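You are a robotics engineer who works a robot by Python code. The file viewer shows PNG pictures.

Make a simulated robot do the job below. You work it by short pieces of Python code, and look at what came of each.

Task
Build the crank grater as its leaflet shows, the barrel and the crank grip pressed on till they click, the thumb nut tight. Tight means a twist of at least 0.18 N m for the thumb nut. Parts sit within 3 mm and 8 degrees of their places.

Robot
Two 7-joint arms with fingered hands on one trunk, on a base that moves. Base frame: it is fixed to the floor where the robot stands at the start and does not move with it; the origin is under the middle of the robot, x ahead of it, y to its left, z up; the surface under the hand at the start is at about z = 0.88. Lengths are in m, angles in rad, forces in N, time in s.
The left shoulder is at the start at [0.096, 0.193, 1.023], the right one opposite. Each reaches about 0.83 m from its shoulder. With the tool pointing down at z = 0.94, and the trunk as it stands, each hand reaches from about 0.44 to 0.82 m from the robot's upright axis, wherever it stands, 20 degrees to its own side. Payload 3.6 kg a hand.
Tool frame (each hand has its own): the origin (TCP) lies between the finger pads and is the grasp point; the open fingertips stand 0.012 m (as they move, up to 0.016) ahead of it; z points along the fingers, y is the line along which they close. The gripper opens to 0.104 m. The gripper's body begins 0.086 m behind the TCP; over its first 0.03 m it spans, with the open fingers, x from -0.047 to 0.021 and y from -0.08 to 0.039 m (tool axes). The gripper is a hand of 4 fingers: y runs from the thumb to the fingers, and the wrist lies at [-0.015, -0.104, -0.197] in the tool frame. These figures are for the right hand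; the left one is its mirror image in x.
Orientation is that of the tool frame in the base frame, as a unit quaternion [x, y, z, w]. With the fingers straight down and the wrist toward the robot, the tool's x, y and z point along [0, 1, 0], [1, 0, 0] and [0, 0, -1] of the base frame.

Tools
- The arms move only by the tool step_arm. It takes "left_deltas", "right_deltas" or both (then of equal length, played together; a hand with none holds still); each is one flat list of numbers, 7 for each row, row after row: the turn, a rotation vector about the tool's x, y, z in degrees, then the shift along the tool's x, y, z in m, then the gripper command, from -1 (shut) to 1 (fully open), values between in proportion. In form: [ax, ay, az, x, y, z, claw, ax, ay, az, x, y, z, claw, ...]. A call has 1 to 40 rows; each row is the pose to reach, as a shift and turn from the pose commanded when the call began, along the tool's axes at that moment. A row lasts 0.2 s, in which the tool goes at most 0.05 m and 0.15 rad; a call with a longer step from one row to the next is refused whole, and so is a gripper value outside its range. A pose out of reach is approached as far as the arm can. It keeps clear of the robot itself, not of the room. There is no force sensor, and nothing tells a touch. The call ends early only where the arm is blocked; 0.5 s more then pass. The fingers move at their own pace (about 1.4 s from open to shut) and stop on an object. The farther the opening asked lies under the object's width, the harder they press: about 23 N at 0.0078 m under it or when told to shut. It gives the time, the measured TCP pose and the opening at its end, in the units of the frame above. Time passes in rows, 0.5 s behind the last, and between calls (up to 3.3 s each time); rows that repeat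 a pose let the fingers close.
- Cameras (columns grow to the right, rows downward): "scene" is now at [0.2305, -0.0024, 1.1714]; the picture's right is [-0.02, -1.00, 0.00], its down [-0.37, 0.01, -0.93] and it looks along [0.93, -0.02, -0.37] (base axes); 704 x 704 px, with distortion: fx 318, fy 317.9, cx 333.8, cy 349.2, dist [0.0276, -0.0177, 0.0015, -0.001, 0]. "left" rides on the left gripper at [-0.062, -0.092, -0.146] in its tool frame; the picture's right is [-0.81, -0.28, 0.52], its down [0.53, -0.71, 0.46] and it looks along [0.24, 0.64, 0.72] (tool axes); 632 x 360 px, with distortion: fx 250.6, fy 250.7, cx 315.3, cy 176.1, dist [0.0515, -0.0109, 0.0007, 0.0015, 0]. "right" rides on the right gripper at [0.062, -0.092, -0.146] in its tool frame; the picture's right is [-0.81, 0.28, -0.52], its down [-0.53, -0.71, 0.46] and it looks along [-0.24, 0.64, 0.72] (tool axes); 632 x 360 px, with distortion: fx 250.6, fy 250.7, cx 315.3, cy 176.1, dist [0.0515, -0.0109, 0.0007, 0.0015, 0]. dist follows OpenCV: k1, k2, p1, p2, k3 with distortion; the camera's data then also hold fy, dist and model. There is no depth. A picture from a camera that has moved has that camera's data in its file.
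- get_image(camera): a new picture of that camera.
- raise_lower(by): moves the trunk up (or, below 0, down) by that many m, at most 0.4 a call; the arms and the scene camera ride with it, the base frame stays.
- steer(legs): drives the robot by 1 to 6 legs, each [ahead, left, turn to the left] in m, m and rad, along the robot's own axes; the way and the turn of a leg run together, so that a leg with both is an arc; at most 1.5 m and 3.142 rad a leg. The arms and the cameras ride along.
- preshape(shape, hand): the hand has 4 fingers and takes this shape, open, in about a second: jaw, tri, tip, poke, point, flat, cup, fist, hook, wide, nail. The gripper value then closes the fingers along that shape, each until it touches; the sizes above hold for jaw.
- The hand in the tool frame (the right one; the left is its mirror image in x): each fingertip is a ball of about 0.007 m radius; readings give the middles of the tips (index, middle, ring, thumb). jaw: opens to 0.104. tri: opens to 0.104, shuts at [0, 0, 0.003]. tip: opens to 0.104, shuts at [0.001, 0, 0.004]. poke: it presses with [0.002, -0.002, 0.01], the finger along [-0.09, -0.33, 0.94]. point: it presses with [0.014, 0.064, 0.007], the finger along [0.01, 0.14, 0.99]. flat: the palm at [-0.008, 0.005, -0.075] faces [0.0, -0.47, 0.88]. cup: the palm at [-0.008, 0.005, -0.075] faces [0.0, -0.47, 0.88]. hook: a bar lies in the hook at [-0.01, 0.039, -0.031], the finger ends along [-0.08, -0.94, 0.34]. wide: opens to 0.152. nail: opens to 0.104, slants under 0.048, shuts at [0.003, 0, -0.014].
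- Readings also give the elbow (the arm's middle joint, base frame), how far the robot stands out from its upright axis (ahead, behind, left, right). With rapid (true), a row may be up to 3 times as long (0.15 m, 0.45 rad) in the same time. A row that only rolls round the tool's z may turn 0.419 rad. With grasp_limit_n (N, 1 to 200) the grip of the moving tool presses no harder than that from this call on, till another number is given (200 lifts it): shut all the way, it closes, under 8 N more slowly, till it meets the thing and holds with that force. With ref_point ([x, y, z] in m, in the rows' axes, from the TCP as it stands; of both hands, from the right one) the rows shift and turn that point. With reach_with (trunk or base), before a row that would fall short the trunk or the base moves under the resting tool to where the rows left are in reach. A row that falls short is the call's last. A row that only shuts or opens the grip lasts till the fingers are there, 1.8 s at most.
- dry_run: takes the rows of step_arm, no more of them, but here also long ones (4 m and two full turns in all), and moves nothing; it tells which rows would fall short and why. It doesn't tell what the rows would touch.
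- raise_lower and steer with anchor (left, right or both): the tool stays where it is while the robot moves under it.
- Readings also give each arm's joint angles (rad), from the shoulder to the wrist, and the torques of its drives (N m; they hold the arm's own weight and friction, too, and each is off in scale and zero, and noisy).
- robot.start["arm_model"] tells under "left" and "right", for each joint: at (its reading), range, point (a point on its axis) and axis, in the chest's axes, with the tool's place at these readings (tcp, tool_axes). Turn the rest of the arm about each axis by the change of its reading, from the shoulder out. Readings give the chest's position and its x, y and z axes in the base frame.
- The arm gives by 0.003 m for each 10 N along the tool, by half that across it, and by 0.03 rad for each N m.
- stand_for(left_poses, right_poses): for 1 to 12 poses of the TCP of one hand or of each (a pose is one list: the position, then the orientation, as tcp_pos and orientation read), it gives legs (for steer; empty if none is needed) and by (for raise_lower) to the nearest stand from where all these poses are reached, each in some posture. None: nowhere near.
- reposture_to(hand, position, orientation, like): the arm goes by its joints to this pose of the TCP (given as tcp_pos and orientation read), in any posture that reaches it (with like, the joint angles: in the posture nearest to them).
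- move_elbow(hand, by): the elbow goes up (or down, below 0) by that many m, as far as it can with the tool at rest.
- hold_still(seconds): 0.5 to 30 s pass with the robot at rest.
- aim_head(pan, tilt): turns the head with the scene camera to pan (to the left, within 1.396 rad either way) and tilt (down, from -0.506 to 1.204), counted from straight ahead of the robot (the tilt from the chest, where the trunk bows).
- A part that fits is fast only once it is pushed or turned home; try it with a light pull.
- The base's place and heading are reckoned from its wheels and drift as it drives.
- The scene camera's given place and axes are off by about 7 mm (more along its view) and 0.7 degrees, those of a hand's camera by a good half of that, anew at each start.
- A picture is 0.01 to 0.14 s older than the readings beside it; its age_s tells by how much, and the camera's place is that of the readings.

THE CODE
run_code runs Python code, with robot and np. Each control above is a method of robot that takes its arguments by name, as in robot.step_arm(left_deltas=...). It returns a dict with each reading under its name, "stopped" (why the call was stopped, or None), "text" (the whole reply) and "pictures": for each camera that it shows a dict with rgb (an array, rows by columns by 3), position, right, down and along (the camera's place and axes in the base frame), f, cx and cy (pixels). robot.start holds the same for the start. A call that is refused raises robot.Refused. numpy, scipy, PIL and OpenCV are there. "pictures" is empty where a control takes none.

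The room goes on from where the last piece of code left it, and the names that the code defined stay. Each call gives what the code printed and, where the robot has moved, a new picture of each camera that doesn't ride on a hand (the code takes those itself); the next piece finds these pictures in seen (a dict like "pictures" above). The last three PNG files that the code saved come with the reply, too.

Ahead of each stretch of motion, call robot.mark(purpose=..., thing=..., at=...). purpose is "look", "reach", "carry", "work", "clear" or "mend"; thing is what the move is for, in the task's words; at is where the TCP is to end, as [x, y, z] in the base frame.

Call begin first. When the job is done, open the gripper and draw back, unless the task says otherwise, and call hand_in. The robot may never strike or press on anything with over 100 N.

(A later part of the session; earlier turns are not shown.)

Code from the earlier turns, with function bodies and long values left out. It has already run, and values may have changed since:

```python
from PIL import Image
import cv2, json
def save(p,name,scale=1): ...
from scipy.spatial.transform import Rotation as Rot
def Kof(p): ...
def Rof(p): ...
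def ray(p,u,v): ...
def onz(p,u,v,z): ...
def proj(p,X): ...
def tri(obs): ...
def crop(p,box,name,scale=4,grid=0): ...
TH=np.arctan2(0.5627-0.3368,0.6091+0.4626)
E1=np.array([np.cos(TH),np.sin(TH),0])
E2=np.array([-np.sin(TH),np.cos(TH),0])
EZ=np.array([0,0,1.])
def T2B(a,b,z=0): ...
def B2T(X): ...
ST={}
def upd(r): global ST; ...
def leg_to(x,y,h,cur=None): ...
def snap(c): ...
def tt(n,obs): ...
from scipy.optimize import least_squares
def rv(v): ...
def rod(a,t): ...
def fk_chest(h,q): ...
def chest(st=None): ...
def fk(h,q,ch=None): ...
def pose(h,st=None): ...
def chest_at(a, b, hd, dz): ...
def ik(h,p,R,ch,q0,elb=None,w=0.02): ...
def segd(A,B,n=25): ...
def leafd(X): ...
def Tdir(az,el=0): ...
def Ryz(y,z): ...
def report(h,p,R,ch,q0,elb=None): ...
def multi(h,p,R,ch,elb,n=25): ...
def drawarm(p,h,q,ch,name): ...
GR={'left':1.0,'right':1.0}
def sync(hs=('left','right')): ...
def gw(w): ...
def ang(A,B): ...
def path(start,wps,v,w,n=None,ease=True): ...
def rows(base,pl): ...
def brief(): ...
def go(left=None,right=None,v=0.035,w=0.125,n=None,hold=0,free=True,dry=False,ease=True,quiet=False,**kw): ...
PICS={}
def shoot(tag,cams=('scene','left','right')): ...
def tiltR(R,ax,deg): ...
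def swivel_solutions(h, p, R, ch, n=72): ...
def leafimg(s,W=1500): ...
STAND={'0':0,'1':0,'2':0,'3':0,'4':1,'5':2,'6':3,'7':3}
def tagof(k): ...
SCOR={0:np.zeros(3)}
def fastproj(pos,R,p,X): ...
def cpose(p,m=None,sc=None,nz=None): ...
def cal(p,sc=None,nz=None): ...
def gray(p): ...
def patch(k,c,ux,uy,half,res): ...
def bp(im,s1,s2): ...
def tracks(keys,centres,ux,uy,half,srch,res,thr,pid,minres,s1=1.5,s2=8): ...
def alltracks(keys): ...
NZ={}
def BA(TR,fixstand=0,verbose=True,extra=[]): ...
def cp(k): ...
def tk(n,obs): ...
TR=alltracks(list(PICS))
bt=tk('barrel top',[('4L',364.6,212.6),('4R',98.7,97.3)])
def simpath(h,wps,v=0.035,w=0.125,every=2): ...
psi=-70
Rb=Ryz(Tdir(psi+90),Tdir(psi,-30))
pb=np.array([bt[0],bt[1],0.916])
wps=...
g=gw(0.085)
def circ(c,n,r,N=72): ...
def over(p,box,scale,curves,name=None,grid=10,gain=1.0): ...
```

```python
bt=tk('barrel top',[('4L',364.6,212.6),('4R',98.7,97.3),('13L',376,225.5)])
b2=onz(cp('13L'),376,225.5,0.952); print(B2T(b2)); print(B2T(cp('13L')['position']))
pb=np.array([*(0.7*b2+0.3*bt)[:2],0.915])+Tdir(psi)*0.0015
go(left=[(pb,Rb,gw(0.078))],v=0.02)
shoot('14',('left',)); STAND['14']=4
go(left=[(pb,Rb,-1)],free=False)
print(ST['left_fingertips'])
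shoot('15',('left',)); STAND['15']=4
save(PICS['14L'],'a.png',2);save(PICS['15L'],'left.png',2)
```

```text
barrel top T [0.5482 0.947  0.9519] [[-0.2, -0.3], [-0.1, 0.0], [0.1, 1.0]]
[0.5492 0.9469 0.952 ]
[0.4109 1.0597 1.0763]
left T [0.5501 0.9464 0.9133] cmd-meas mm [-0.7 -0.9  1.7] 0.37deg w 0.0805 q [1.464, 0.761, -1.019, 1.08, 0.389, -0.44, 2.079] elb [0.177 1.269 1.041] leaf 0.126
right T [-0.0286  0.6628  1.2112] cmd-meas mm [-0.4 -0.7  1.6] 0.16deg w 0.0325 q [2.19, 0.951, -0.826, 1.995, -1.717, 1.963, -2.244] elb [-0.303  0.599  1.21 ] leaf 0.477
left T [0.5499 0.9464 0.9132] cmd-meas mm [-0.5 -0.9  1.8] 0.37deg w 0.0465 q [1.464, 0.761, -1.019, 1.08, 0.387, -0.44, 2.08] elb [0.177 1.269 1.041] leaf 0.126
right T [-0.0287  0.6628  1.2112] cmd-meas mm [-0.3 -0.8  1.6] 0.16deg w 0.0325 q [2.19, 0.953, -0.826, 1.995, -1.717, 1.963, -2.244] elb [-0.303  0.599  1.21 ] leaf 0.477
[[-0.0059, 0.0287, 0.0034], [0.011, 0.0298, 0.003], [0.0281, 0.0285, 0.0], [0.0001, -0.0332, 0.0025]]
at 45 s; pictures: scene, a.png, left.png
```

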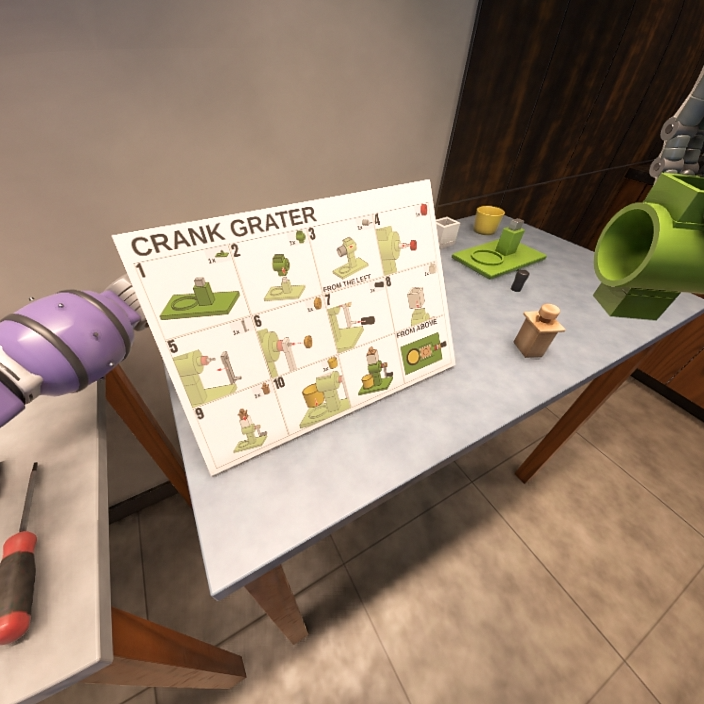

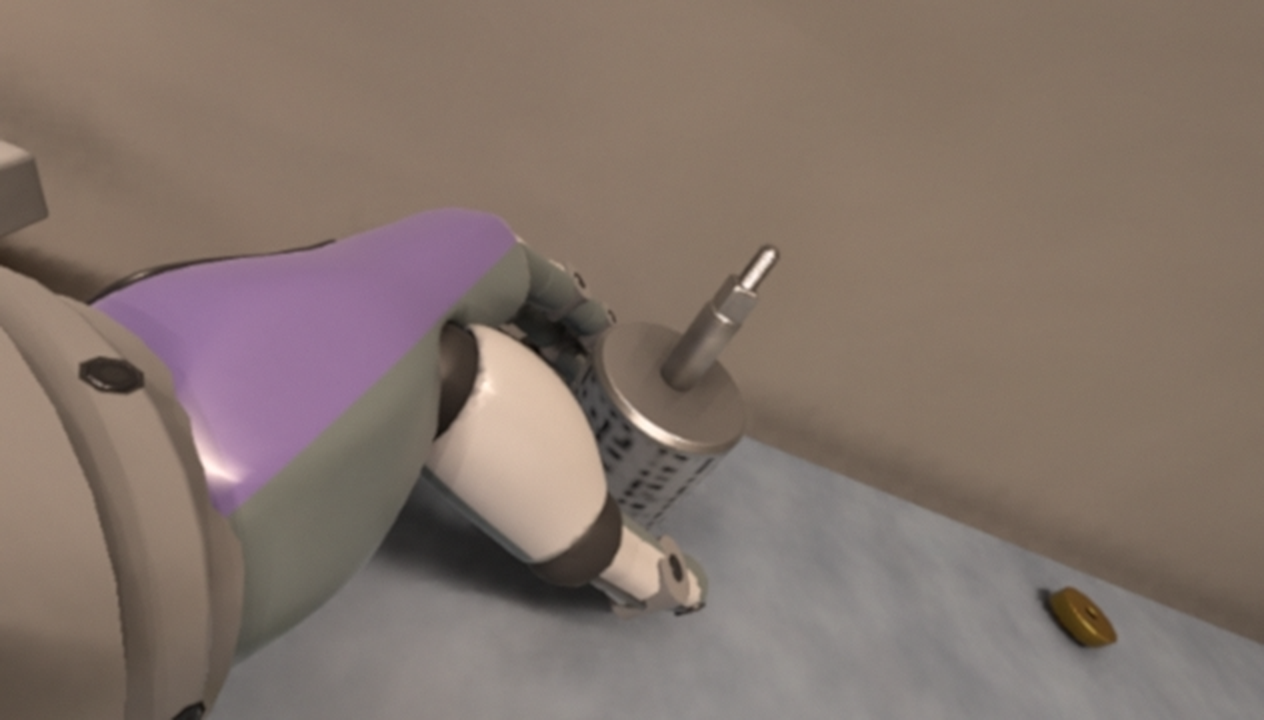

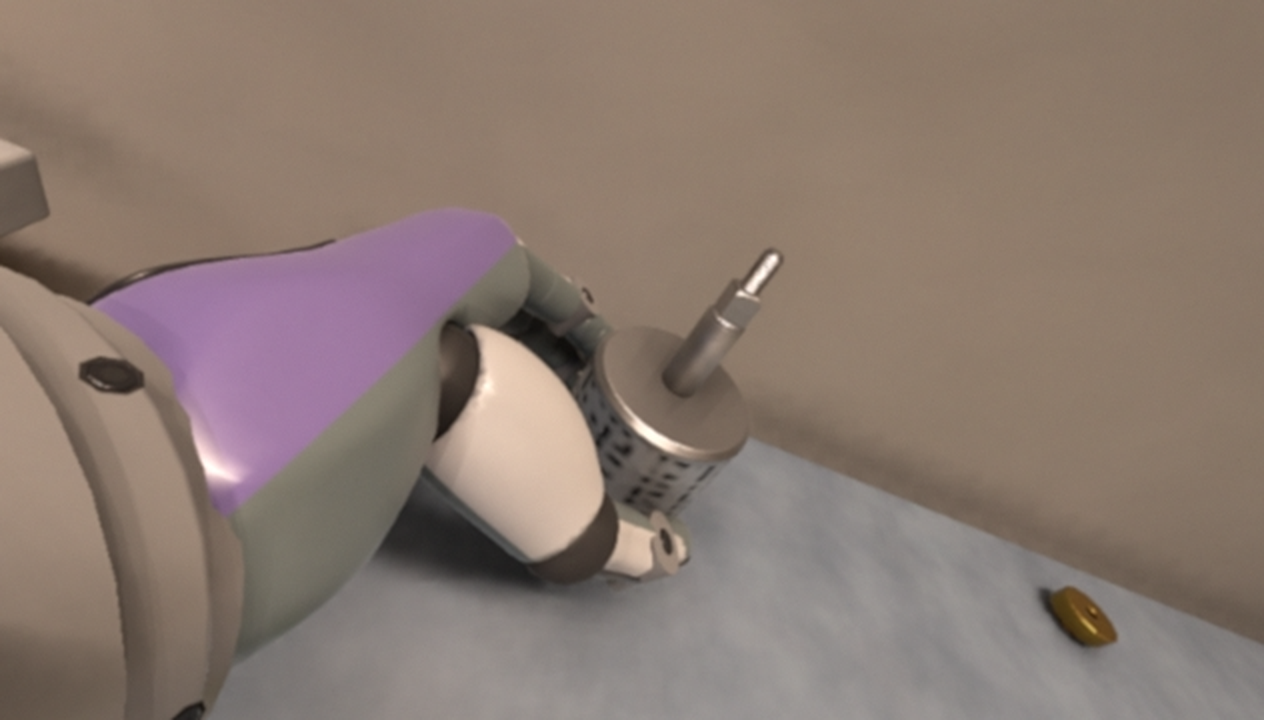

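```python
def Ralign(a_t,a_w,b_t,b_w):
    def F(a,b):
        a=np.array(a,float);a/=np.linalg.norm(a); b=np.array(b,float); b=b-a*(a@b); b/=np.linalg.norm(b); return np.array([a,b,np.cross(a,b)]).T
    return F(a_w,b_w)@F(a_t,b_t).T
s_t=Rb.T@EZ; f_t=Rb.T@Tdir(0.7)
Rins=Ralign(s_t,-E2,f_t,E1)
Rc=rod(EZ,np.radians(-35))@Rins
mid=Rot.from_matrix([Rb,Rc]).mean([.6,.4]).as_matrix()
wps=[(pb+[0,0,0.025],Rb,-1,0.012),(T2B(0.49,1.0,1.06),Rb,-1),(T2B(0.42,1.03,1.24),mid,-1),(T2B(0.25,0.99,1.27),Rc,-1)]
simpath('left',wps); go(left=wps,dry=True);
```

```text
0 [0.55  0.946 0.92 ] [ 1.47  0.77 -1.02  1.09  0.4  -0.45  2.07] 0.000 0.000 elb [0.178 1.271 1.044] wr [0.39  1.077 1.006] leaf 0.125 0.170
2 [0.545 0.949 0.948] [ 1.51  0.82 -1.03  1.18  0.45 -0.51  2.05] 0.000 0.000 elb [0.181 1.284 1.056] wr [0.386 1.081 1.034] leaf 0.121 0.153
4 [0.517 0.975 1.005] [ 1.52  0.99 -1.    1.46  0.52 -0.67  2.07] 0.000 0.000 elb [0.176 1.331 1.08 ] wr [0.358 1.107 1.091] leaf 0.105 0.107
6 [0.489 1.    1.063] [ 1.58  1.13 -0.98  1.67  0.63 -0.79  2.05] 0.000 0.000 elb [0.167 1.367 1.108] wr [0.33  1.132 1.149] leaf 0.087 0.087
8 [0.464 1.011 1.126] [ 1.76  1.16 -0.98  1.75  0.78 -1.02  1.77] 0.000 0.000 elb [0.169 1.371 1.137] wr [0.308 1.134 1.228] leaf 0.114 0.101
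10 [0.44  1.022 1.19 ] [ 1.95  1.13 -0.96  1.77  0.89 -1.26  1.5 ] 0.000 0.000 elb [0.175 1.362 1.165] wr [0.284 1.133 1.305] leaf 0.173 0.137
12 [0.412 1.028 1.241] [ 2.13  1.07 -0.97  1.76  0.93 -1.47  1.27] 0.000 0.000 elb [0.182 1.343 1.194] wr [0.255 1.125 1.369] leaf 0.217 0.163
14 [0.372 1.019 1.249] [ 2.22  1.01 -1.03  1.85  0.92 -1.64  1.15] 0.000 0.000 elb [0.186 1.327 1.211] wr [0.212 1.097 1.384] leaf 0.223 0.144
16 [0.332 1.009 1.256] [ 2.32  0.93 -1.09  1.93  0.91 -1.8   1.03] 0.000 0.000 elb [0.189 1.305 1.231] wr [0.168 1.068 1.396] leaf 0.229 0.127
18 [0.292 1.    1.263] [ 2.4   0.83 -1.15  1.98  0.93 -1.94  0.92] 0.000 0.000 elb [0.189 1.278 1.254] wr [0.122 1.039 1.402] leaf 0.234 0.121
20 [0.257 0.992 1.269] [ 2.54  0.75 -1.28  2.02  1.   -2.01  0.86] 0.000 0.000 elb [0.18  1.26  1.287] wr [0.08  1.015 1.404] leaf 0.249 0.127
21 [0.25 0.99 1.27] [ 2.59  0.73 -1.33  2.03  1.02 -2.01  0.86] 0.000 0.000 elb [0.176 1.258 1.297] wr [0.072 1.01  1.404] leaf 0.255 0.129
22 every row is in reach
left fingertips at the last pose, as now bent (base frame): [[0.628, 0.544, 1.274], [0.632, 0.558, 1.284], [0.632, 0.572, 1.293], [0.575, 0.572, 1.258]]
at 45 s; pictures: scene
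```

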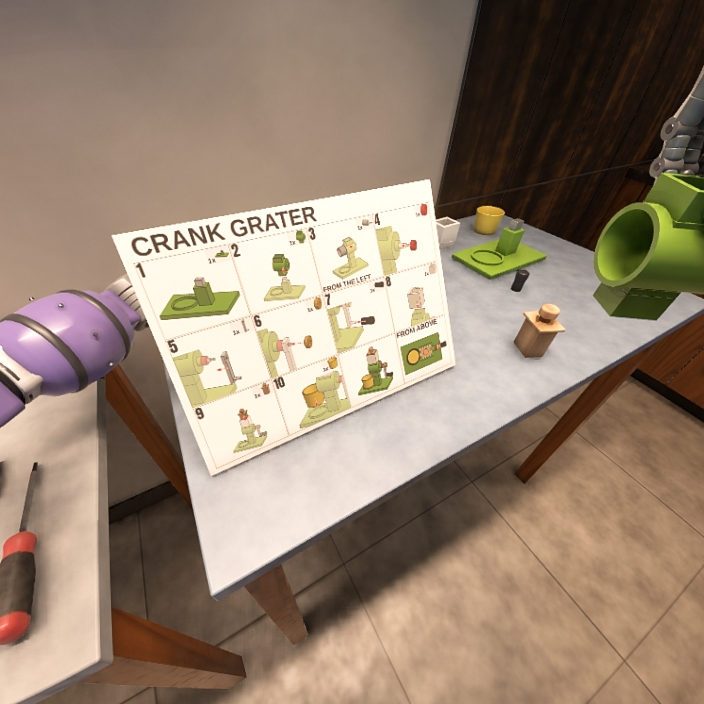

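```python
robot.mark(purpose='carry',thing='barrel',at=T2B(0.30,0.99,1.25).tolist())
wps=[(pb+[0,0,0.025],Rb,-1,0.012),(T2B(0.52,1.01,1.06),Rb,-1),(T2B(0.43,1.03,1.22),mid,-1),(T2B(0.30,0.99,1.25),Rc,-1)]
go(left=wps,free=False)
print(ST['left_fingertips'])
shoot('16'); STAND['16']=4
save(PICS['16L'],'left.png',2)
```

```text
left T [0.3005 0.9902 1.2493] cmd-meas mm [-0.5 -0.2  0.7] 0.43deg w 0.0408 q [2.508, 0.789, -1.354, 1.958, 0.916, -1.888, 0.777] elb [0.184 1.269 1.274] leaf 0.232
right T [-0.0286  0.6627  1.2114] cmd-meas mm [-0.3 -0.6  1.4] 0.16deg w 0.0325 q [2.197, 0.949, -0.824, 1.991, -1.716, 1.969, -2.246] elb [-0.302  0.599  1.211] leaf 0.479
[[-0.0058, 0.0255, 0.0037], [0.0113, 0.0292, 0.0029], [0.0267, 0.0273, 0.0007], [0.0001, -0.0332, 0.0025]]
at 50 s; pictures: scene, left.png
```

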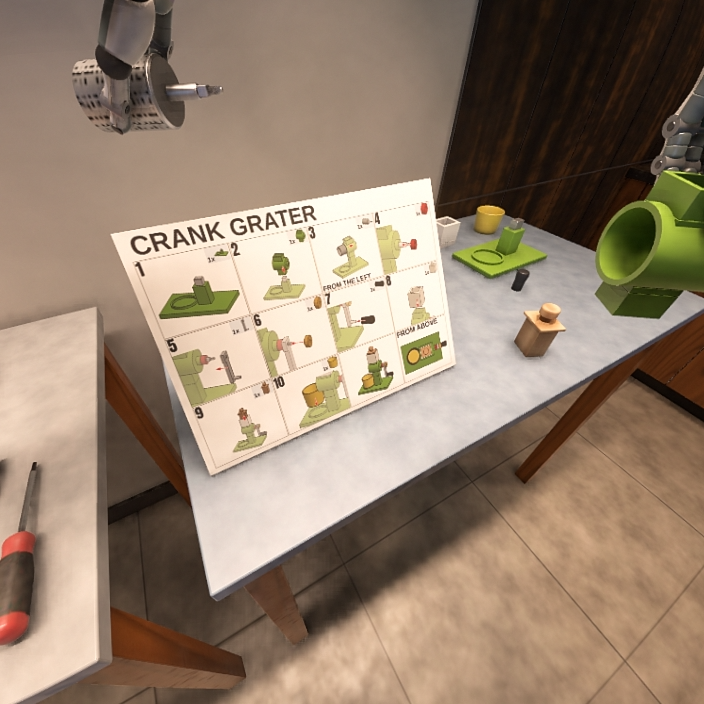

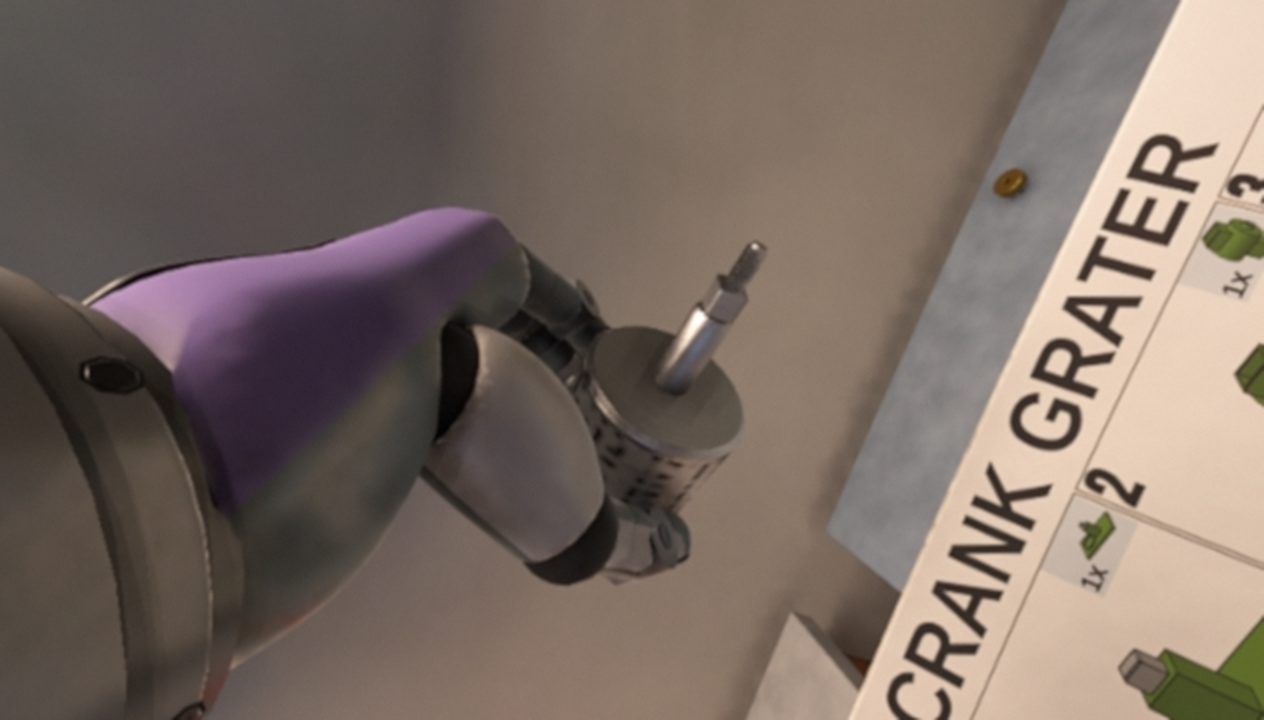

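```python
P=T2B(-0.185,0.31)
robot.mark(purpose='carry',thing='housing',at=T2B(0.385,0.24,1.08).tolist())
r=upd(robot.steer(legs=[leg_to(P[0],P[1],TH)])); sync()
print(ST['robot x, y, heading'],B2T([*ST['robot x, y, heading'][:2],0]))
r=upd(robot.aim_head(pan=-0.1,tilt=0.55))
shoot('17'); STAND['17']=5
brief(); print(ST['left_fingertips'])
save(PICS['17L'],'left.png',2);save(PICS['17R'],'right.png',2)
```

```text
[0.3136, -0.1996, 0.199] [-0.1895  0.3087  0.    ]
left T [0.3526 0.5327 1.2495] cmd-meas mm [ 0.1 -0.2  0. ] 0.11deg w 0.041 q [2.506, 0.789, -1.354, 1.958, 0.916, -1.888, 0.777] elb [0.1   0.699 1.273] leaf 0.216
right T [0.2631 0.076  1.2105] cmd-meas mm [-0.  -0.1  0. ] 0.00deg w 0.0323 q [2.196, 0.949, -0.824, 1.991, -1.716, 1.967, -2.246] elb [ 0.074 -0.129  1.21 ] leaf 0.649
[[-0.0058, 0.0255, 0.0037], [0.0106, 0.0279, 0.003], [0.0267, 0.0273, 0.0007], [0.0001, -0.0332, 0.0025]]
at 58 s; pictures: scene, left.png, right.png
```

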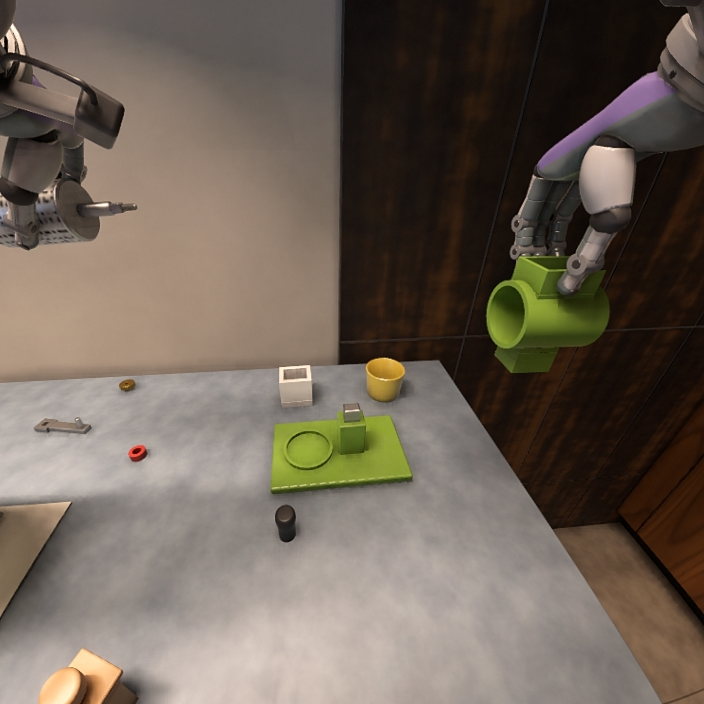

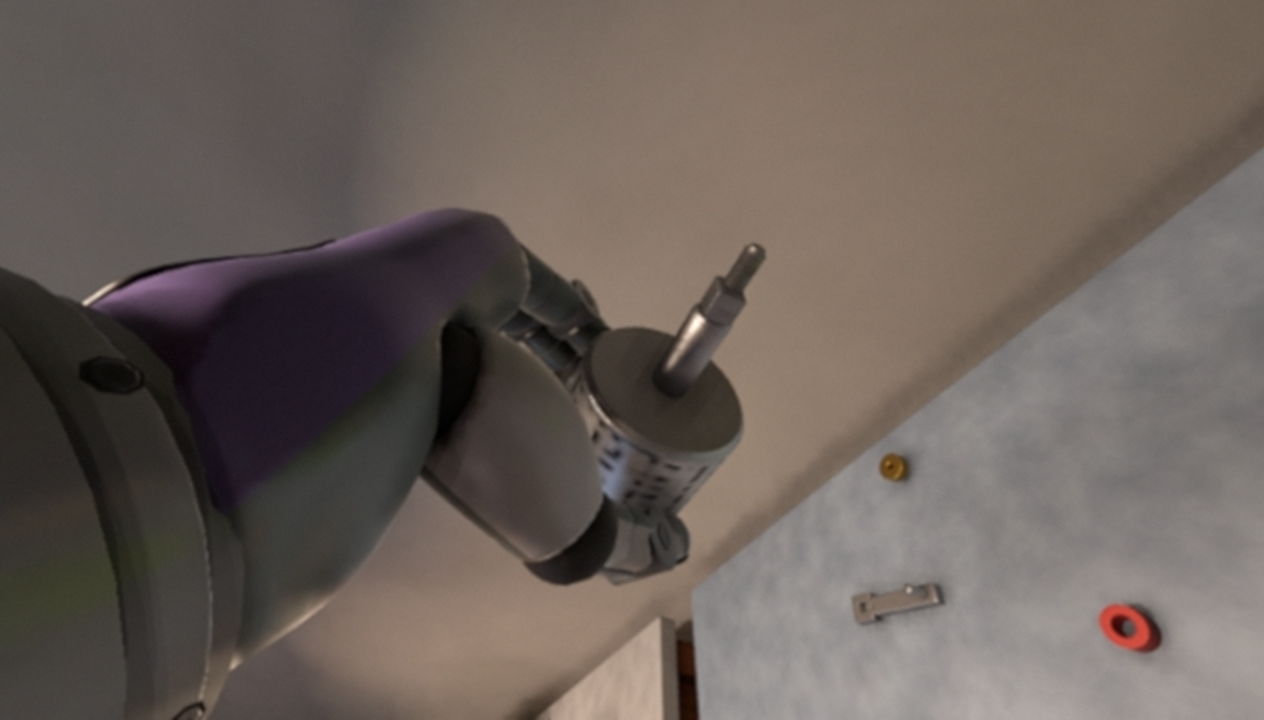

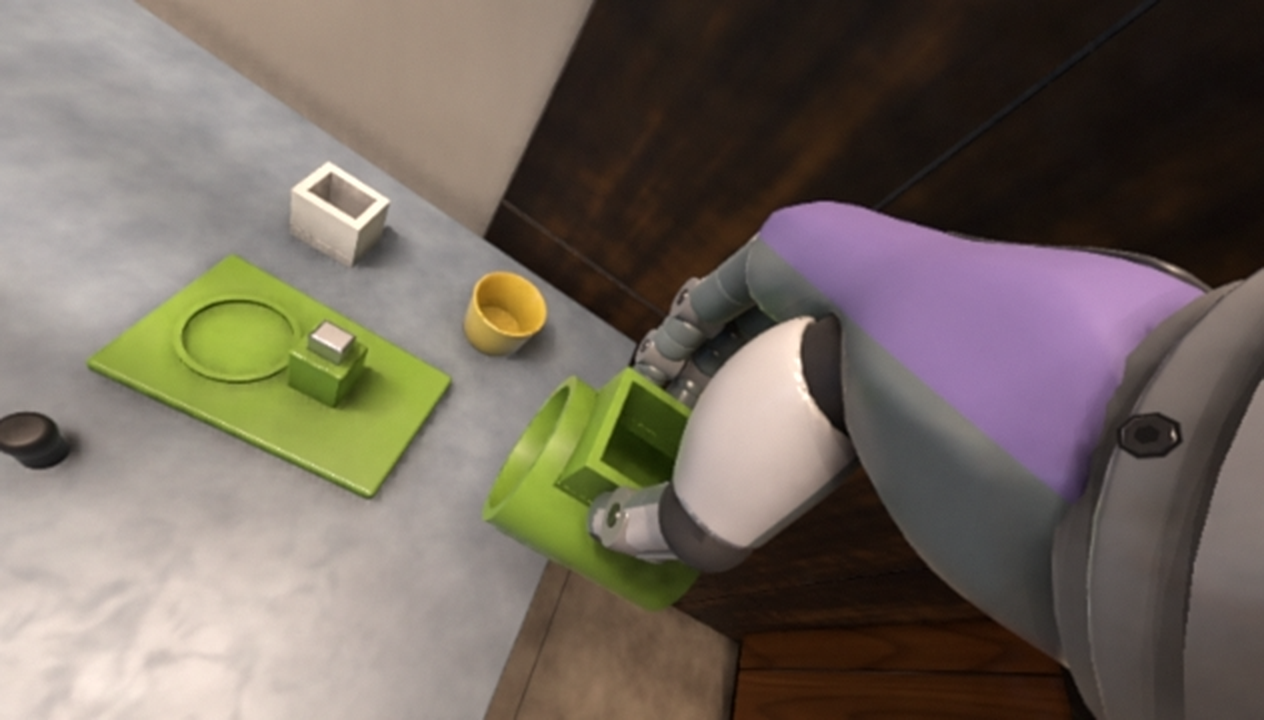

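```python
SCOR[5]=SCOR[4].copy()
TR=alltracks(list(PICS));BA(TR); CUR=5
crop(PICS['17S'],(265,350,420,500),'a.png',7,grid=10)
crop(PICS['17R'],(35,70,285,255),'b.png',5,grid=10)
crop(PICS['17S'],(475,235,625,385),'c.png',7,grid=10)
```

```text
scene [-1.7 -3.  -1.  -5.7  2.3 -1.7] sd [0.6 0.4 0.6 0.4 0.7 0.6]
left [ 0.6  0.8  2.9 -2.5 -2.2 -1.5] sd [0.4 0.5 0.6 0.6 0.6 0.7]
right [-1.4  2.6  2.2  0.4 -2.5  0.4] sd [0.6 0.5 0.6 0.6 0.5 0.7]
stand 0 [ 0.  0. -0.]
stand 1 [-0.9  3.5  4.4]
stand 2 [-0.7  4.6  5.4]
stand 3 [-1.1  6.4 10.9]
stand 4 [-1.4 12.7 15.3]
stand 5 [-2.5 13.  17.6]
it 31 table z 0.8804 +- 0.0004 median res px 0.04888180781278552 noise rms [0.4  0.36 0.37 0.53 0.55 0.44]
at 58 s; pictures: a.png, b.png, c.png
```

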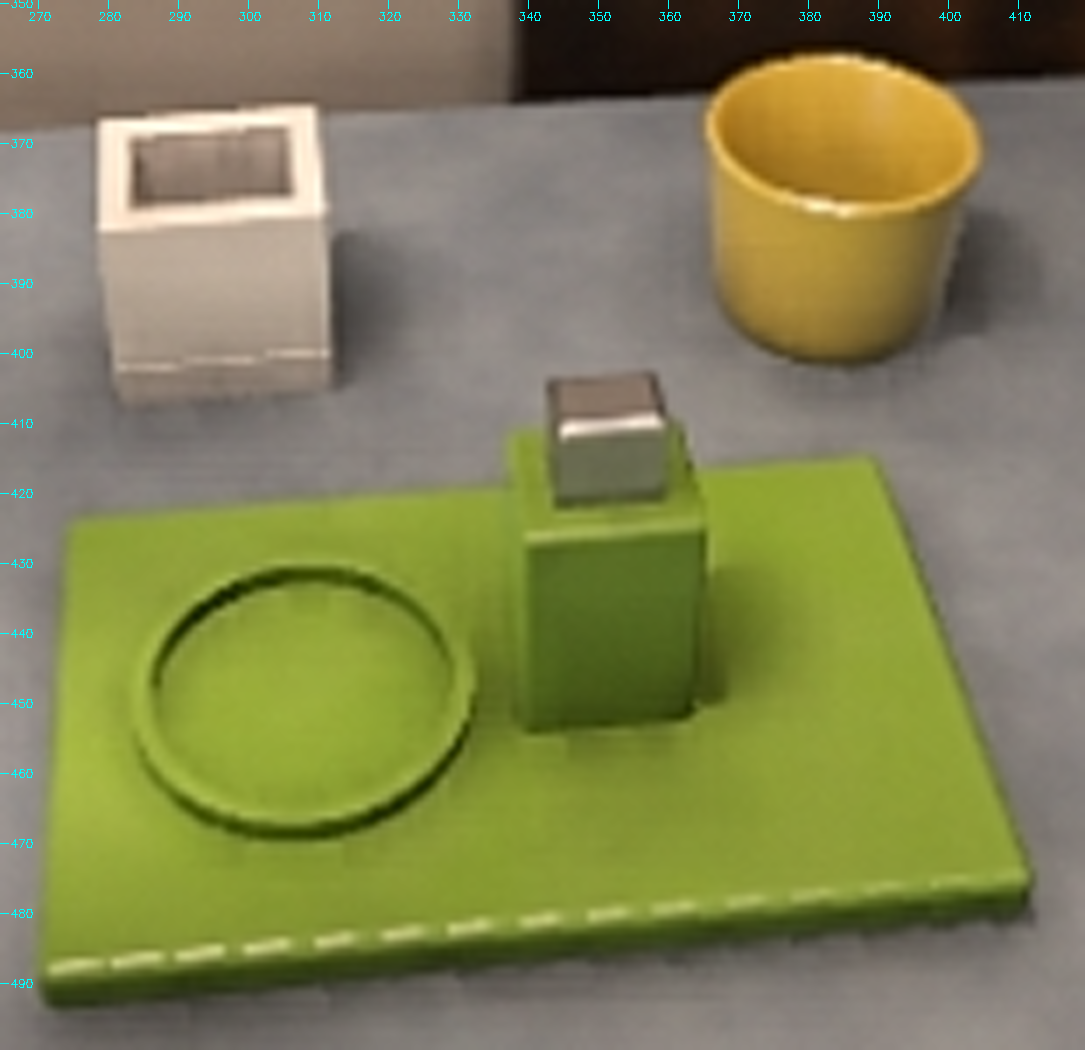

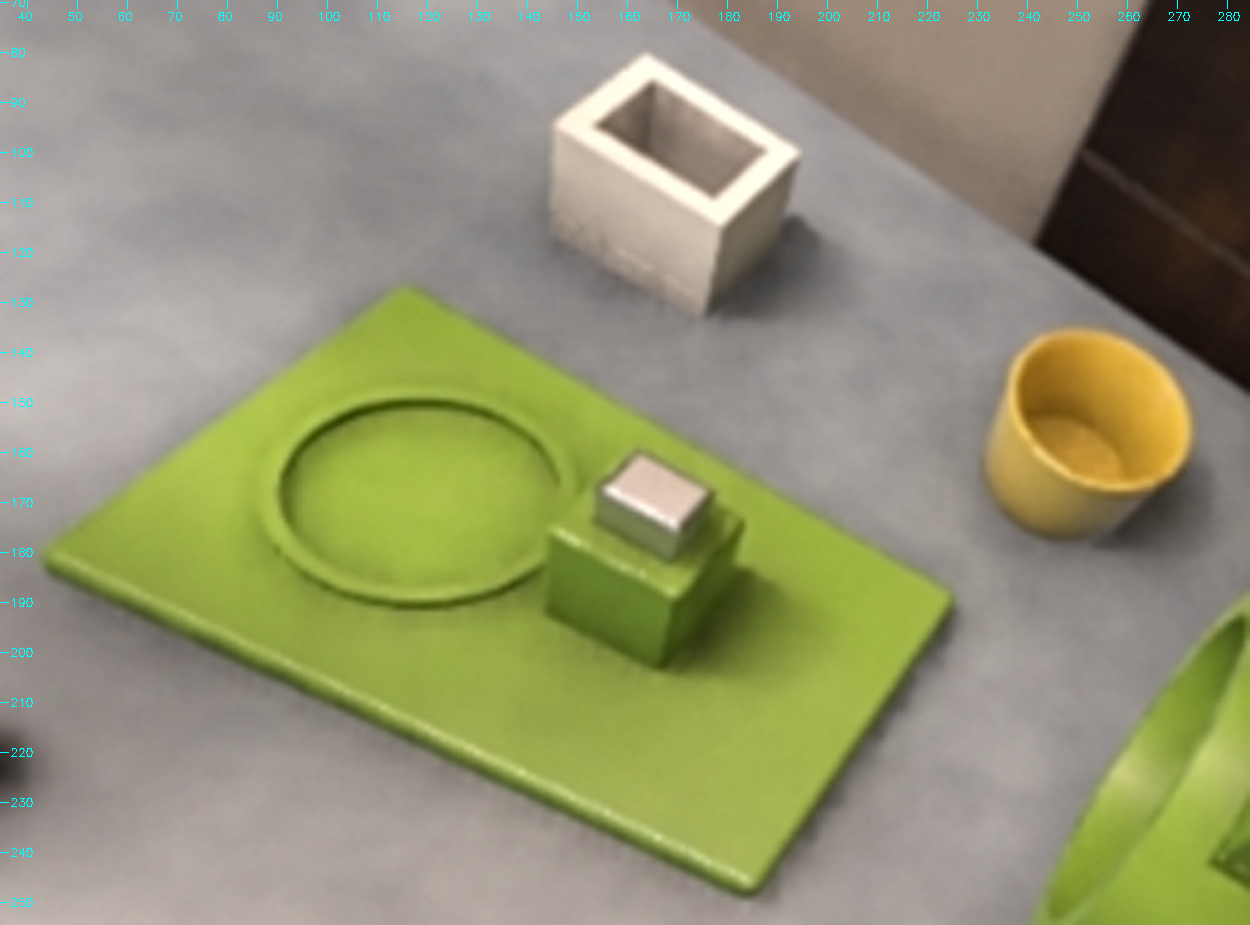

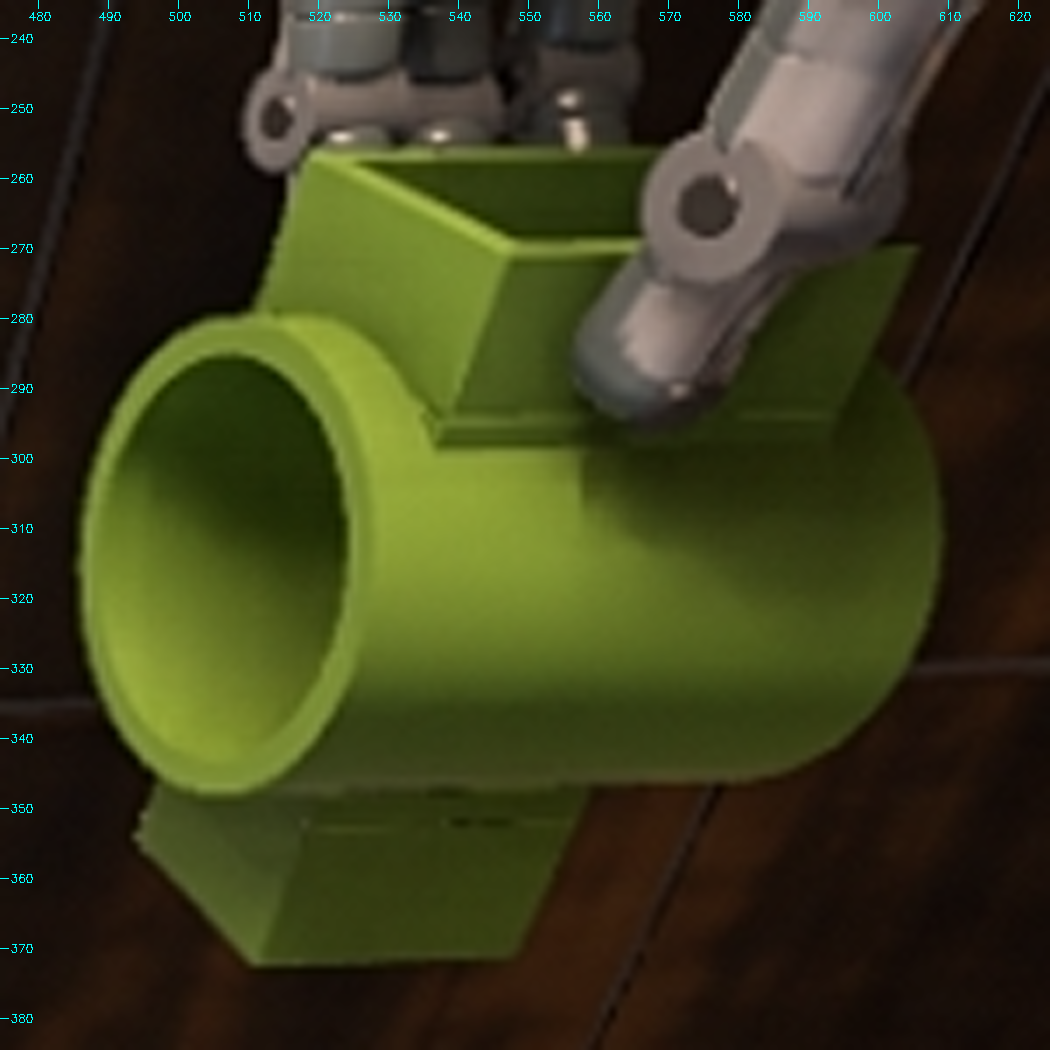

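```python
def box(F,c,half,use=True): return ('box',F[0]+F[1]@np.array(c,float),F[1],np.array(half,float),use)
def cyl(F,p0,p1,r,r1=None,rin=0,use=True): return ('cyl',F[0]+F[1]@np.array(p0,float),F[0]+F[1]@np.array(p1,float),(r,r if r1 is None else r1,rin),F[1],use)
BE=[(k,s1,s2) for k in range(3) for s1 in(-1,1) for s2 in(-1,1)]
def cbasis(s):
    n=s[2]-s[1]; L=np.linalg.norm(n); n=n/L; k=np.argmin(np.abs(s[4].T@n).round(3)); a=s[4][:,k]-n*(n@s[4][:,k]); a/=np.linalg.norm(a); return n,L,a,np.cross(n,a)
def edgepts(s,e,t,cam):
    if s[0]=='box':
        k,s1,s2=BE[e]; L=np.zeros((len(t),3)); L[:,k]=2*t-1; L[:,(k+1)%3]=s1; L[:,(k+2)%3]=s2; return s[1]+(L*s[3])@s[2].T
    n,L,a,b=cbasis(s); r0,r1,ri=s[3]
    if e<4:
        c=s[1] if e%2==0 else s[2]; r=(r0,r1,ri,ri)[e]; return c+r*(np.cos(2*np.pi*t)[:,None]*a+np.sin(2*np.pi*t)[:,None]*b)
    d=cam-s[1]; h=d@n; d=d-n*h; D=np.linalg.norm(d); u=d/D; w=np.cross(n,u); cs=np.clip((r0+(r1-r0)*h/L)/D,-1,1); dr=cs*u+(1 if e==4 else -1)*np.sqrt(1-cs*cs)*w
    return s[1]+t[:,None]*n*L+(r0+(r1-r0)*t)[:,None]*dr
def inside(s,X,m=0.00015):
    if s[0]=='box': return (np.abs((X-s[1])@s[2])<s[3]-m).all(-1)
    n,L,a,b=cbasis(s); d=X-s[1]; h=d@n; rr=np.linalg.norm(d-h[...,None]*n,axis=-1); r0,r1,ri=s[3]
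    return (h>m)&(h<L-m)&(rr<r0+(r1-r0)*h/L-m)&((rr>ri+m)|(ri==0))
DS=np.concatenate([np.arange(0.0003,0.012,0.0006),np.arange(0.012,0.16,0.002)])
def samples(sol,p,step=2.0):
    cam=p['position']; R=Rof(p); out=[]; Hh,Ww=p['rgb'].shape[:2]
    for i,s in enumerate(sol):
        use=s[-1]
        if use is False: continue
        es=range(12) if s[0]=='box' else ([0,1,4,5]+([2,3] if s[3][2]>0 else []))
        for e in es:
            if use is not True and e not in use: continue
            uv=fastproj(cam,R,p,edgepts(s,e,np.linspace(0,1,13),cam))[0]; Lp=np.linalg.norm(np.diff(uv,axis=0),axis=1).sum()
            n=int(min(Lp/step,120))
            if n<1: continue
            t=(np.arange(n)+.5)/n
            if s[0]=='box' or e>3:
                t=t[(t*Lp>1.2)&((1-t)*Lp>1.2)]
                if len(t)==0: continue
            X=edgepts(s,e,t,cam); d=cam-X; d/=np.linalg.norm(d,axis=1,keepdims=True); Y=X[:,None]+d[:,None]*DS[None,:,None]
            ok=np.ones(len(t),bool)
            for s2 in sol: ok&=~inside(s2,Y).any(1)
            uv,z,r2=fastproj(cam,R,p,X); ok&=(z>0.02)&(r2<2.6)&(uv.min(1)>3)&(uv[:,0]<Ww-4)&(uv[:,1]<Hh-4)
            if ok.any(): out.append((i,e,t[ok]))
    return out
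def spts(sol,sm,p,dt=0):
    return fastproj(p['position'],p['R0'],p,np.concatenate([edgepts(sol[i],e,t+dt,p['position']) for i,e,t in sm]))[0]
def findedge(p,uv,nrm,rng_,thr):
    if 'f32' not in p: p['f32']=np.sqrt(p['rgb'].astype(np.float32)/255+0.02)
    ds=np.arange(-rng_-1,rng_+1.01,0.25); tg=np.stack([-nrm[:,1],nrm[:,0]],1); prof=0
    for o in(-1,0,1):
        Q=(uv[:,None]+nrm[:,None]*ds[None,:,None]+o*tg[:,None]).astype(np.float32); prof=prof+cv2.remap(p['f32'],Q[...,0],Q[...,1],cv2.INTER_CUBIC)/3
    gr=np.linalg.norm(prof[:,4:]-prof[:,:-4],axis=2); dd=ds[2:-2]; sc=gr*np.exp(-.5*(dd/(rng_*1.0))**2)
    pk=np.zeros_like(gr,bool); pk[:,1:-1]=(gr[:,1:-1]>=gr[:,:-2])&(gr[:,1:-1]>gr[:,2:]); sc=sc*pk
    j=np.clip(sc.argmax(1),1,len(dd)-2); I=np.arange(len(uv)); a,b,c=gr[I,j-1],gr[I,j],gr[I,j+1]
    d=dd[j]+0.25*np.clip(.5*(a-c)/(a-2*b+c-1e-9),-1,1); w=np.clip(b/(3*thr),0,1)*(b>thr)*pk[I,j]
    return d,w
def fit(model,par,free,pics,ranges=(4,3,2,1.5,1.2),thr=0.02,masks={},prior={},verbose=True):
    par=dict(par); ps={k:(cp(k) if isinstance(k,str) else k) for k in pics} if not isinstance(pics,dict) else pics
    p0=dict(par)
    for rg in ranges:
        data={}
        for k,p in ps.items():
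            sol=model(par,k); sm=samples(sol,p)
            if not sm: continue
            uv=spts(sol,sm,p); tg=spts(sol,sm,p,1e-3)-uv; tg/=np.linalg.norm(tg,axis=1,keepdims=True)+1e-12; nrm=np.stack([tg[:,1],-tg[:,0]],1)
            d,w=findedge(p,uv,nrm,rg,thr)
            for poly in masks.get(k,[]):
                pl=np.array(poly,np.float32); w*=np.array([cv2.pointPolygonTest(pl,(float(a),float(b)),False)<0 for a,b in uv])
            data[k]=(sm,uv+nrm*d[:,None],nrm,w)
        def f(x):
            q=dict(par); q.update(zip(free,x)); out=[]
            for k,(sm,tgt,nrm,w) in data.items():
                r_=np.sum((spts(model(q,k),sm,ps[k])-tgt)*nrm,1)/0.4; c=max(rg/2,0.6)*1.5
                out.append(np.sign(r_)*np.sqrt(c*c*np.log1p((r_/c)**2))*w*0.6)
            out.append(np.array([(q[n]-p0[n])/prior.get(n,0.1 if n.startswith('r_') else 0.01) for n in free]))
            return np.concatenate(out)
        s=least_squares(f,[par[n] for n in free],x_scale=1e-3,diff_step=None,max_nfev=12); par.update(zip(free,s.x))
    sd=np.sqrt(np.diag(np.linalg.inv(s.jac.T@s.jac)))
    if verbose:
        print('  '.join('%s=%.2f(%.2f)'%((n,np.degrees(par[n]),np.degrees(e)) if n.startswith('r_') else (n,par[n]*1000,e*1000)) for n,e in zip(free,sd)))
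        for k,(sm,tgt,nrm,w) in data.items():
            r_=np.sum((spts(model(par,k),sm,ps[k])-tgt)*nrm,1)[w>0]; print('   ',k,len(r_),'/',len(w),'med %.2f'%(np.median(np.abs(r_)) if len(r_) else -1),end='')
        print()
    return par
def show(model,par,pics,name,size=640,gain=1.2,pad=12,focus=None):
    ims=[]
    for k in pics:
        p=cp(k) if not isinstance(pics,dict) else pics[k]; sol=model(par,k); sm=samples(sol,p,0.7); Hh,Ww=p['rgb'].shape[:2]
        if not sm: continue
        uv=spts(sol,sm,p); lo=uv.min(0)-pad; hi=uv.max(0)+pad
        if focus is not None:
            c=proj(p,focus[0])[0]; rr=focus[1]*p['f']/((focus[0]-p['position'])@p['along']); lo=c-rr; hi=c+rr
        c=(lo+hi)/2; hw=int(max(hi-lo)/2)+1; x0=int(c[0])-hw; y0=int(c[1])-hw; sc=size/(2*hw)
        Mx=np.array([[sc,0,(-x0+.5)*sc-.5],[0,sc,(-y0+.5)*sc-.5]]); im=cv2.warpAffine(p['rgb'],Mx,(size,size),flags=cv2.INTER_CUBIC); im=(255*(im/255.)**(1/gain)).astype(np.uint8)
        for u in uv@Mx[:,:2].T+Mx[:,2]:
            if 0<=u[0]<size-1 and 0<=u[1]<size-1: im[int(u[1]+.5),int(u[0]+.5)]=(255,0,255); im[int(u[1]+.5),min(int(u[0]+1.5),size-1)]=(255,0,255)
        cv2.putText(im,'%s x0=%d y0=%d s=%.2f'%(k,x0,y0,sc),(4,14),cv2.FONT_HERSHEY_SIMPLEX,.45,(0,255,255),1); ims.append(im)
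    while len(ims)>3 and len(ims)%3: ims.append(ims[0]*0)
    Image.fromarray(np.vstack([np.hstack(ims[i:i+3]) for i in range(0,len(ims),3)])).save(name)
def Gframe(P): return T2B(P['ga'],P['gb'],P['gz']),np.array([-E2,E1,EZ]).T@rod(EZ,P['r_g'])
def base_sol(P,F=None,use=True):
    F=F or Gframe(P)
    return [box(F,[(P['px0']+P['px1'])/2,0,P['pt']/2],[(P['px1']-P['px0'])/2,P['pw']/2,P['pt']/2],use),
      box(F,[0,0,(P['pt']+P['ch'])/2],[P['cx']/2,P['cy']/2,(P['ch']-P['pt'])/2],use),
      box(F,[0,0,(P['ch']+P['th'])/2],[P['tx']/2,P['ty']/2,(P['th']-P['ch'])/2],use),
      cyl(F,[P['ringx'],0,P['pt']],[P['ringx'],0,P['pt']+P['ringh']],P['ringr'],rin=P['ringri'],use=use)]
c1=tk('tenon',[('17S',351.3,406.5),('17R',165.5,167.5),('0S',395,320)])
for n,a,b in [('FL',(270,488),(43.5,181)),('FR',(412,475),(184.5,247)),('BR',(389.5,415),(225.5,188.5)),('BL',(274,424),(116,126.5)),('colFL',(339.5,426),(144.5,175.5)),('colFR',(365.5,425),(170,188.5)),('ring',(307.7,449),(118,168))]:
    tk(n,[('17S',*a),('17R',*b)])
```

```text
tenon T [0.3552 0.232  0.9801] [[-0.1, 0.4], [0.3, 0.1], [-0.1, -0.2]]
FL T [0.2925 0.3549 0.8947] [[0.6, 0.6], [-0.3, -0.8]]
FR T [0.2917 0.1491 0.897 ] [[-0.4, -0.3], [0.1, 0.4]]
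BR T [0.4194 0.1489 0.8947] [[-0.1, -0.1], [0.0, 0.1]]
BL T [0.4202 0.3568 0.8929] [[0.1, 0.1], [-0.1, -0.2]]
colFL T [0.3393 0.2509 0.9584] [[0.2, 0.2], [-0.1, -0.3]]
colFR T [0.3398 0.2127 0.957 ] [[-0.4, -0.3], [0.1, 0.5]]
ring T [0.3529 0.3008 0.901 ] [[-0.6, -0.5], [0.2, 0.8]]
at 58 s; pictures: none, as the robot has not moved
```

```python
G=dict(ga=0.356,gb=0.232,gz=0.8804,r_g=0.0,px0=-0.124,px1=0.083,pw=0.128,pt=0.013,ch=0.078,cx=0.038,cy=0.036,th=0.099,tx=0.022,ty=0.018,ringx=-0.069,ringh=0.005,ringr=0.039,ringri=0.0345)
bp_=['17S','17R','0S','0R','0L','4S','3S']
G=fit(lambda P,k:base_sol(P),G,[n for n in G if n!='gz'],bp_,ranges=(3,2,1.5,1.2,1))
show(lambda P,k:base_sol(P),G,['17S','17R','0S'],'a.png')
# housing, in the right tool's frame
def tool(k,h):
    st=PICS[k]['st']; tg=tagof(k); p,R=pose(h,st); fp,fR,_=fk(h,st[h+'_joint angles'],chest(st)); Ps=[p,fp]; Rs=[R,fR]
    kk=tg+h[0].upper()
    if kk in PICS:
        c=PICS[kk]; Rn=Rof(c)@CAMR[h].T; Rs.append(Rn); Ps.append(c['position']-Rn@CAMT[h])
    return np.mean(Ps,0),Rot.from_matrix(np.array(Rs)).mean().as_matrix()
CAMR={};CAMT={}
for h in('left','right'):
    ks=[k for k in PICS if PICS[k]['cam']==h and 'st' in PICS[k]]
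    CAMR[h]=Rot.from_matrix(np.array([pose(h,PICS[k]['st'])[1].T@Rof(PICS[k]) for k in ks])).mean().as_matrix()
    T_=np.array([pose(h,PICS[k]['st'])[1].T@(PICS[k]['position']-pose(h,PICS[k]['st'])[0]) for k in ks]); CAMT[h]=T_.mean(0); print(h,CAMT[h],T_.std(0))
    T_=np.array([fk(h,PICS[k]['st'][h+'_joint angles'],chest(PICS[k]['st']))[0]-pose(h,PICS[k]['st'])[0] for k in PICS if 'st' in PICS[k] and k[-1]=='S']); print(' fk-tcp',T_.mean(0),T_.std(0))
```

```text
ga=356.17(0.09)  gb=231.29(0.12)  r_g=0.19(0.05)  px0=-124.94(0.16)  px1=82.89(0.17)  pw=127.90(0.16)  pt=13.38(0.10)  ch=76.01(0.23)  cx=37.62(0.27)  cy=33.87(0.34)  th=98.46(0.28)  tx=23.26(0.45)  ty=17.63(0.43)  ringx=-67.67(0.14)  ringh=5.00(0.13)  ringr=36.81(0.08)  ringri=36.82(0.08)
    17S 597 / 603 med 0.28    17R 683 / 716 med 0.24    0S 386 / 391 med 0.47    0R 392 / 394 med 0.31    0L 501 / 506 med 0.37    4S 511 / 512 med 0.32    3S 414 / 417 med 0.30
left [-0.0626 -0.092  -0.147 ] [0.0008 0.0006 0.0009]
 fk-tcp [-0.0002 -0.0003  0.0001] [0.0005 0.0008 0.0013]
right [ 0.0626 -0.0922 -0.1467] [0.001  0.0008 0.0008]
 fk-tcp [-0.     -0.     -0.0001] [0.0011 0.0009 0.001 ]
at 58 s; pictures: a.png
```

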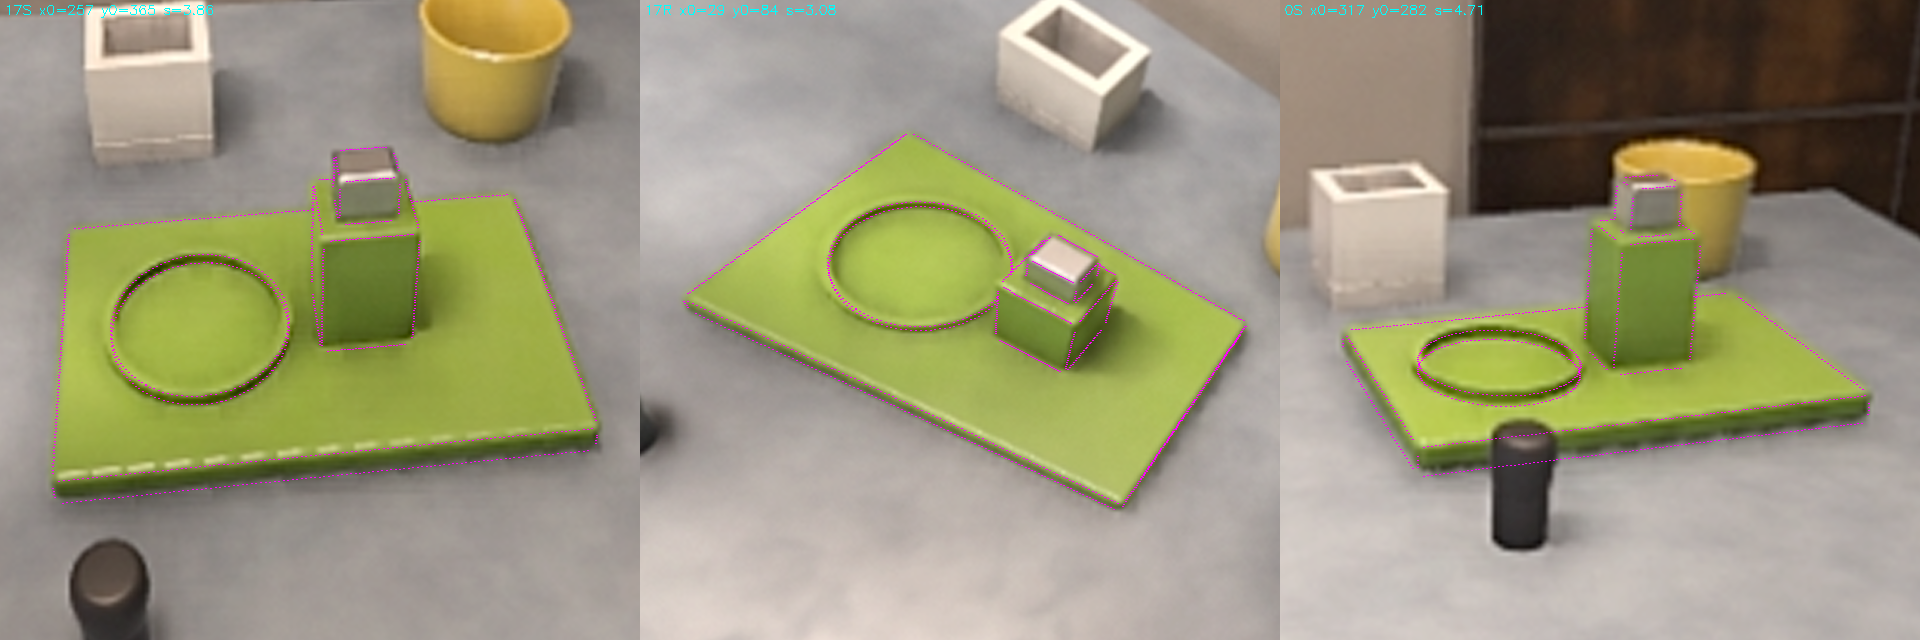

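```python
def own(k,nz=False):
    p=PICS[k]; pos,R=cpose(p,None,None,NZ.get(k) if nz else None); q=dict(p); q.update(position=pos,right=R[:,0],down=R[:,1],along=R[:,2],R0=R); return q
_TC={}
def toolk(k,h):
    if (k,h) not in _TC:
        c=PICS[k]
        if c['cam']==h: Rn=Rof(c)@CAMR[h].T; _TC[k,h]=(c['position']-Rn@CAMT[h],Rn)
        else: _TC[k,h]=tool(k,h)
    return _TC[k,h]
def mul(A,B): return A[0]+A[1]@B[0],A[1]@B[1]
def inv(A): return -A[1].T@A[0],A[1].T
def pf(P,pre,R0): return np.array([P[pre+'x'],P[pre+'y'],P[pre+'z']]),R0@rv([P['r_'+pre+'x'],P['r_'+pre+'y'],P['r_'+pre+'z']])
def hous_sol(P,F,use=True):
    h=P['ah']
    return [box(F,[0,0,0.0175],[P['fx']/2,P['fy']/2,0.0175],use),
      cyl(F,[P['x0'],0,h],[P['x1']-0.004,0,h],P['R'],rin=P['Ri'],use=use and [0,2,4,5]),
      cyl(F,[P['x1']-0.005,0,h],[P['x1'],0,h],P['R'],use=use and [1]),
      box(F,[P['kx0'],0,(P['kh']+h+0.025)/2],[P['kx']/2,P['ky']/2,(P['kh']-h-0.025)/2],use and [0+1,3,4+2,7,8,9,10,11]),
      cyl(F,[P['x1'],0,h],[P['x2'],0,h],P['bR'],use=use)]
RH0=np.diag([-1.,1,-1])
HP=dict(hx=-0.008,hy=0,hz=0.0996,r_hx=0,r_hy=0,r_hz=0,fx=0.038,fy=0.034,x0=-0.039,x1=0.039,x2=0.048,ah=0.058,R=0.031,Ri=0.026,kx0=0,kx=0.0515,ky=0.042,kh=0.106,bR=0.011)
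def mh(P,k): return hous_sol(P,mul(toolk(k,'right'),pf(P,'h',RH0)))
hp={k:own(k) for k in ['17S','17R','16S','10S','12S']}
show(mh,HP,hp,'b.png')
HP=fit(mh,HP,[n for n in HP if n not in('x2','bR')],hp,ranges=(6,4,3,2,1.5,1.2),thr=0.012,masks={'17R':[[(290,240),(335,238),(345,200),(400,150),(632,150),(632,360),(400,360),(360,290),(290,275)]]})
show(mh,HP,hp,'a.png')
```

```text
hx=-7.64(0.14)  hy=0.09(0.15)  hz=99.18(0.12)  r_hx=0.29(0.12)  r_hy=-1.24(0.09)  r_hz=-3.54(0.09)  fx=38.56(0.18)  fy=35.21(0.25)  x0=-33.73(0.14)  x1=42.53(0.17)  ah=57.17(0.12)  R=32.12(0.06)  Ri=31.99(0.07)  kx0=2.91(0.21)  kx=49.60(0.23)  ky=44.87(0.23)  kh=107.33(0.13)
    17S 451 / 475 med 0.42    17R 316 / 487 med 0.43    16S 448 / 477 med 0.34    10S 414 / 448 med 0.50    12S 444 / 475 med 0.40
at 58 s; pictures: b.png, a.png
```

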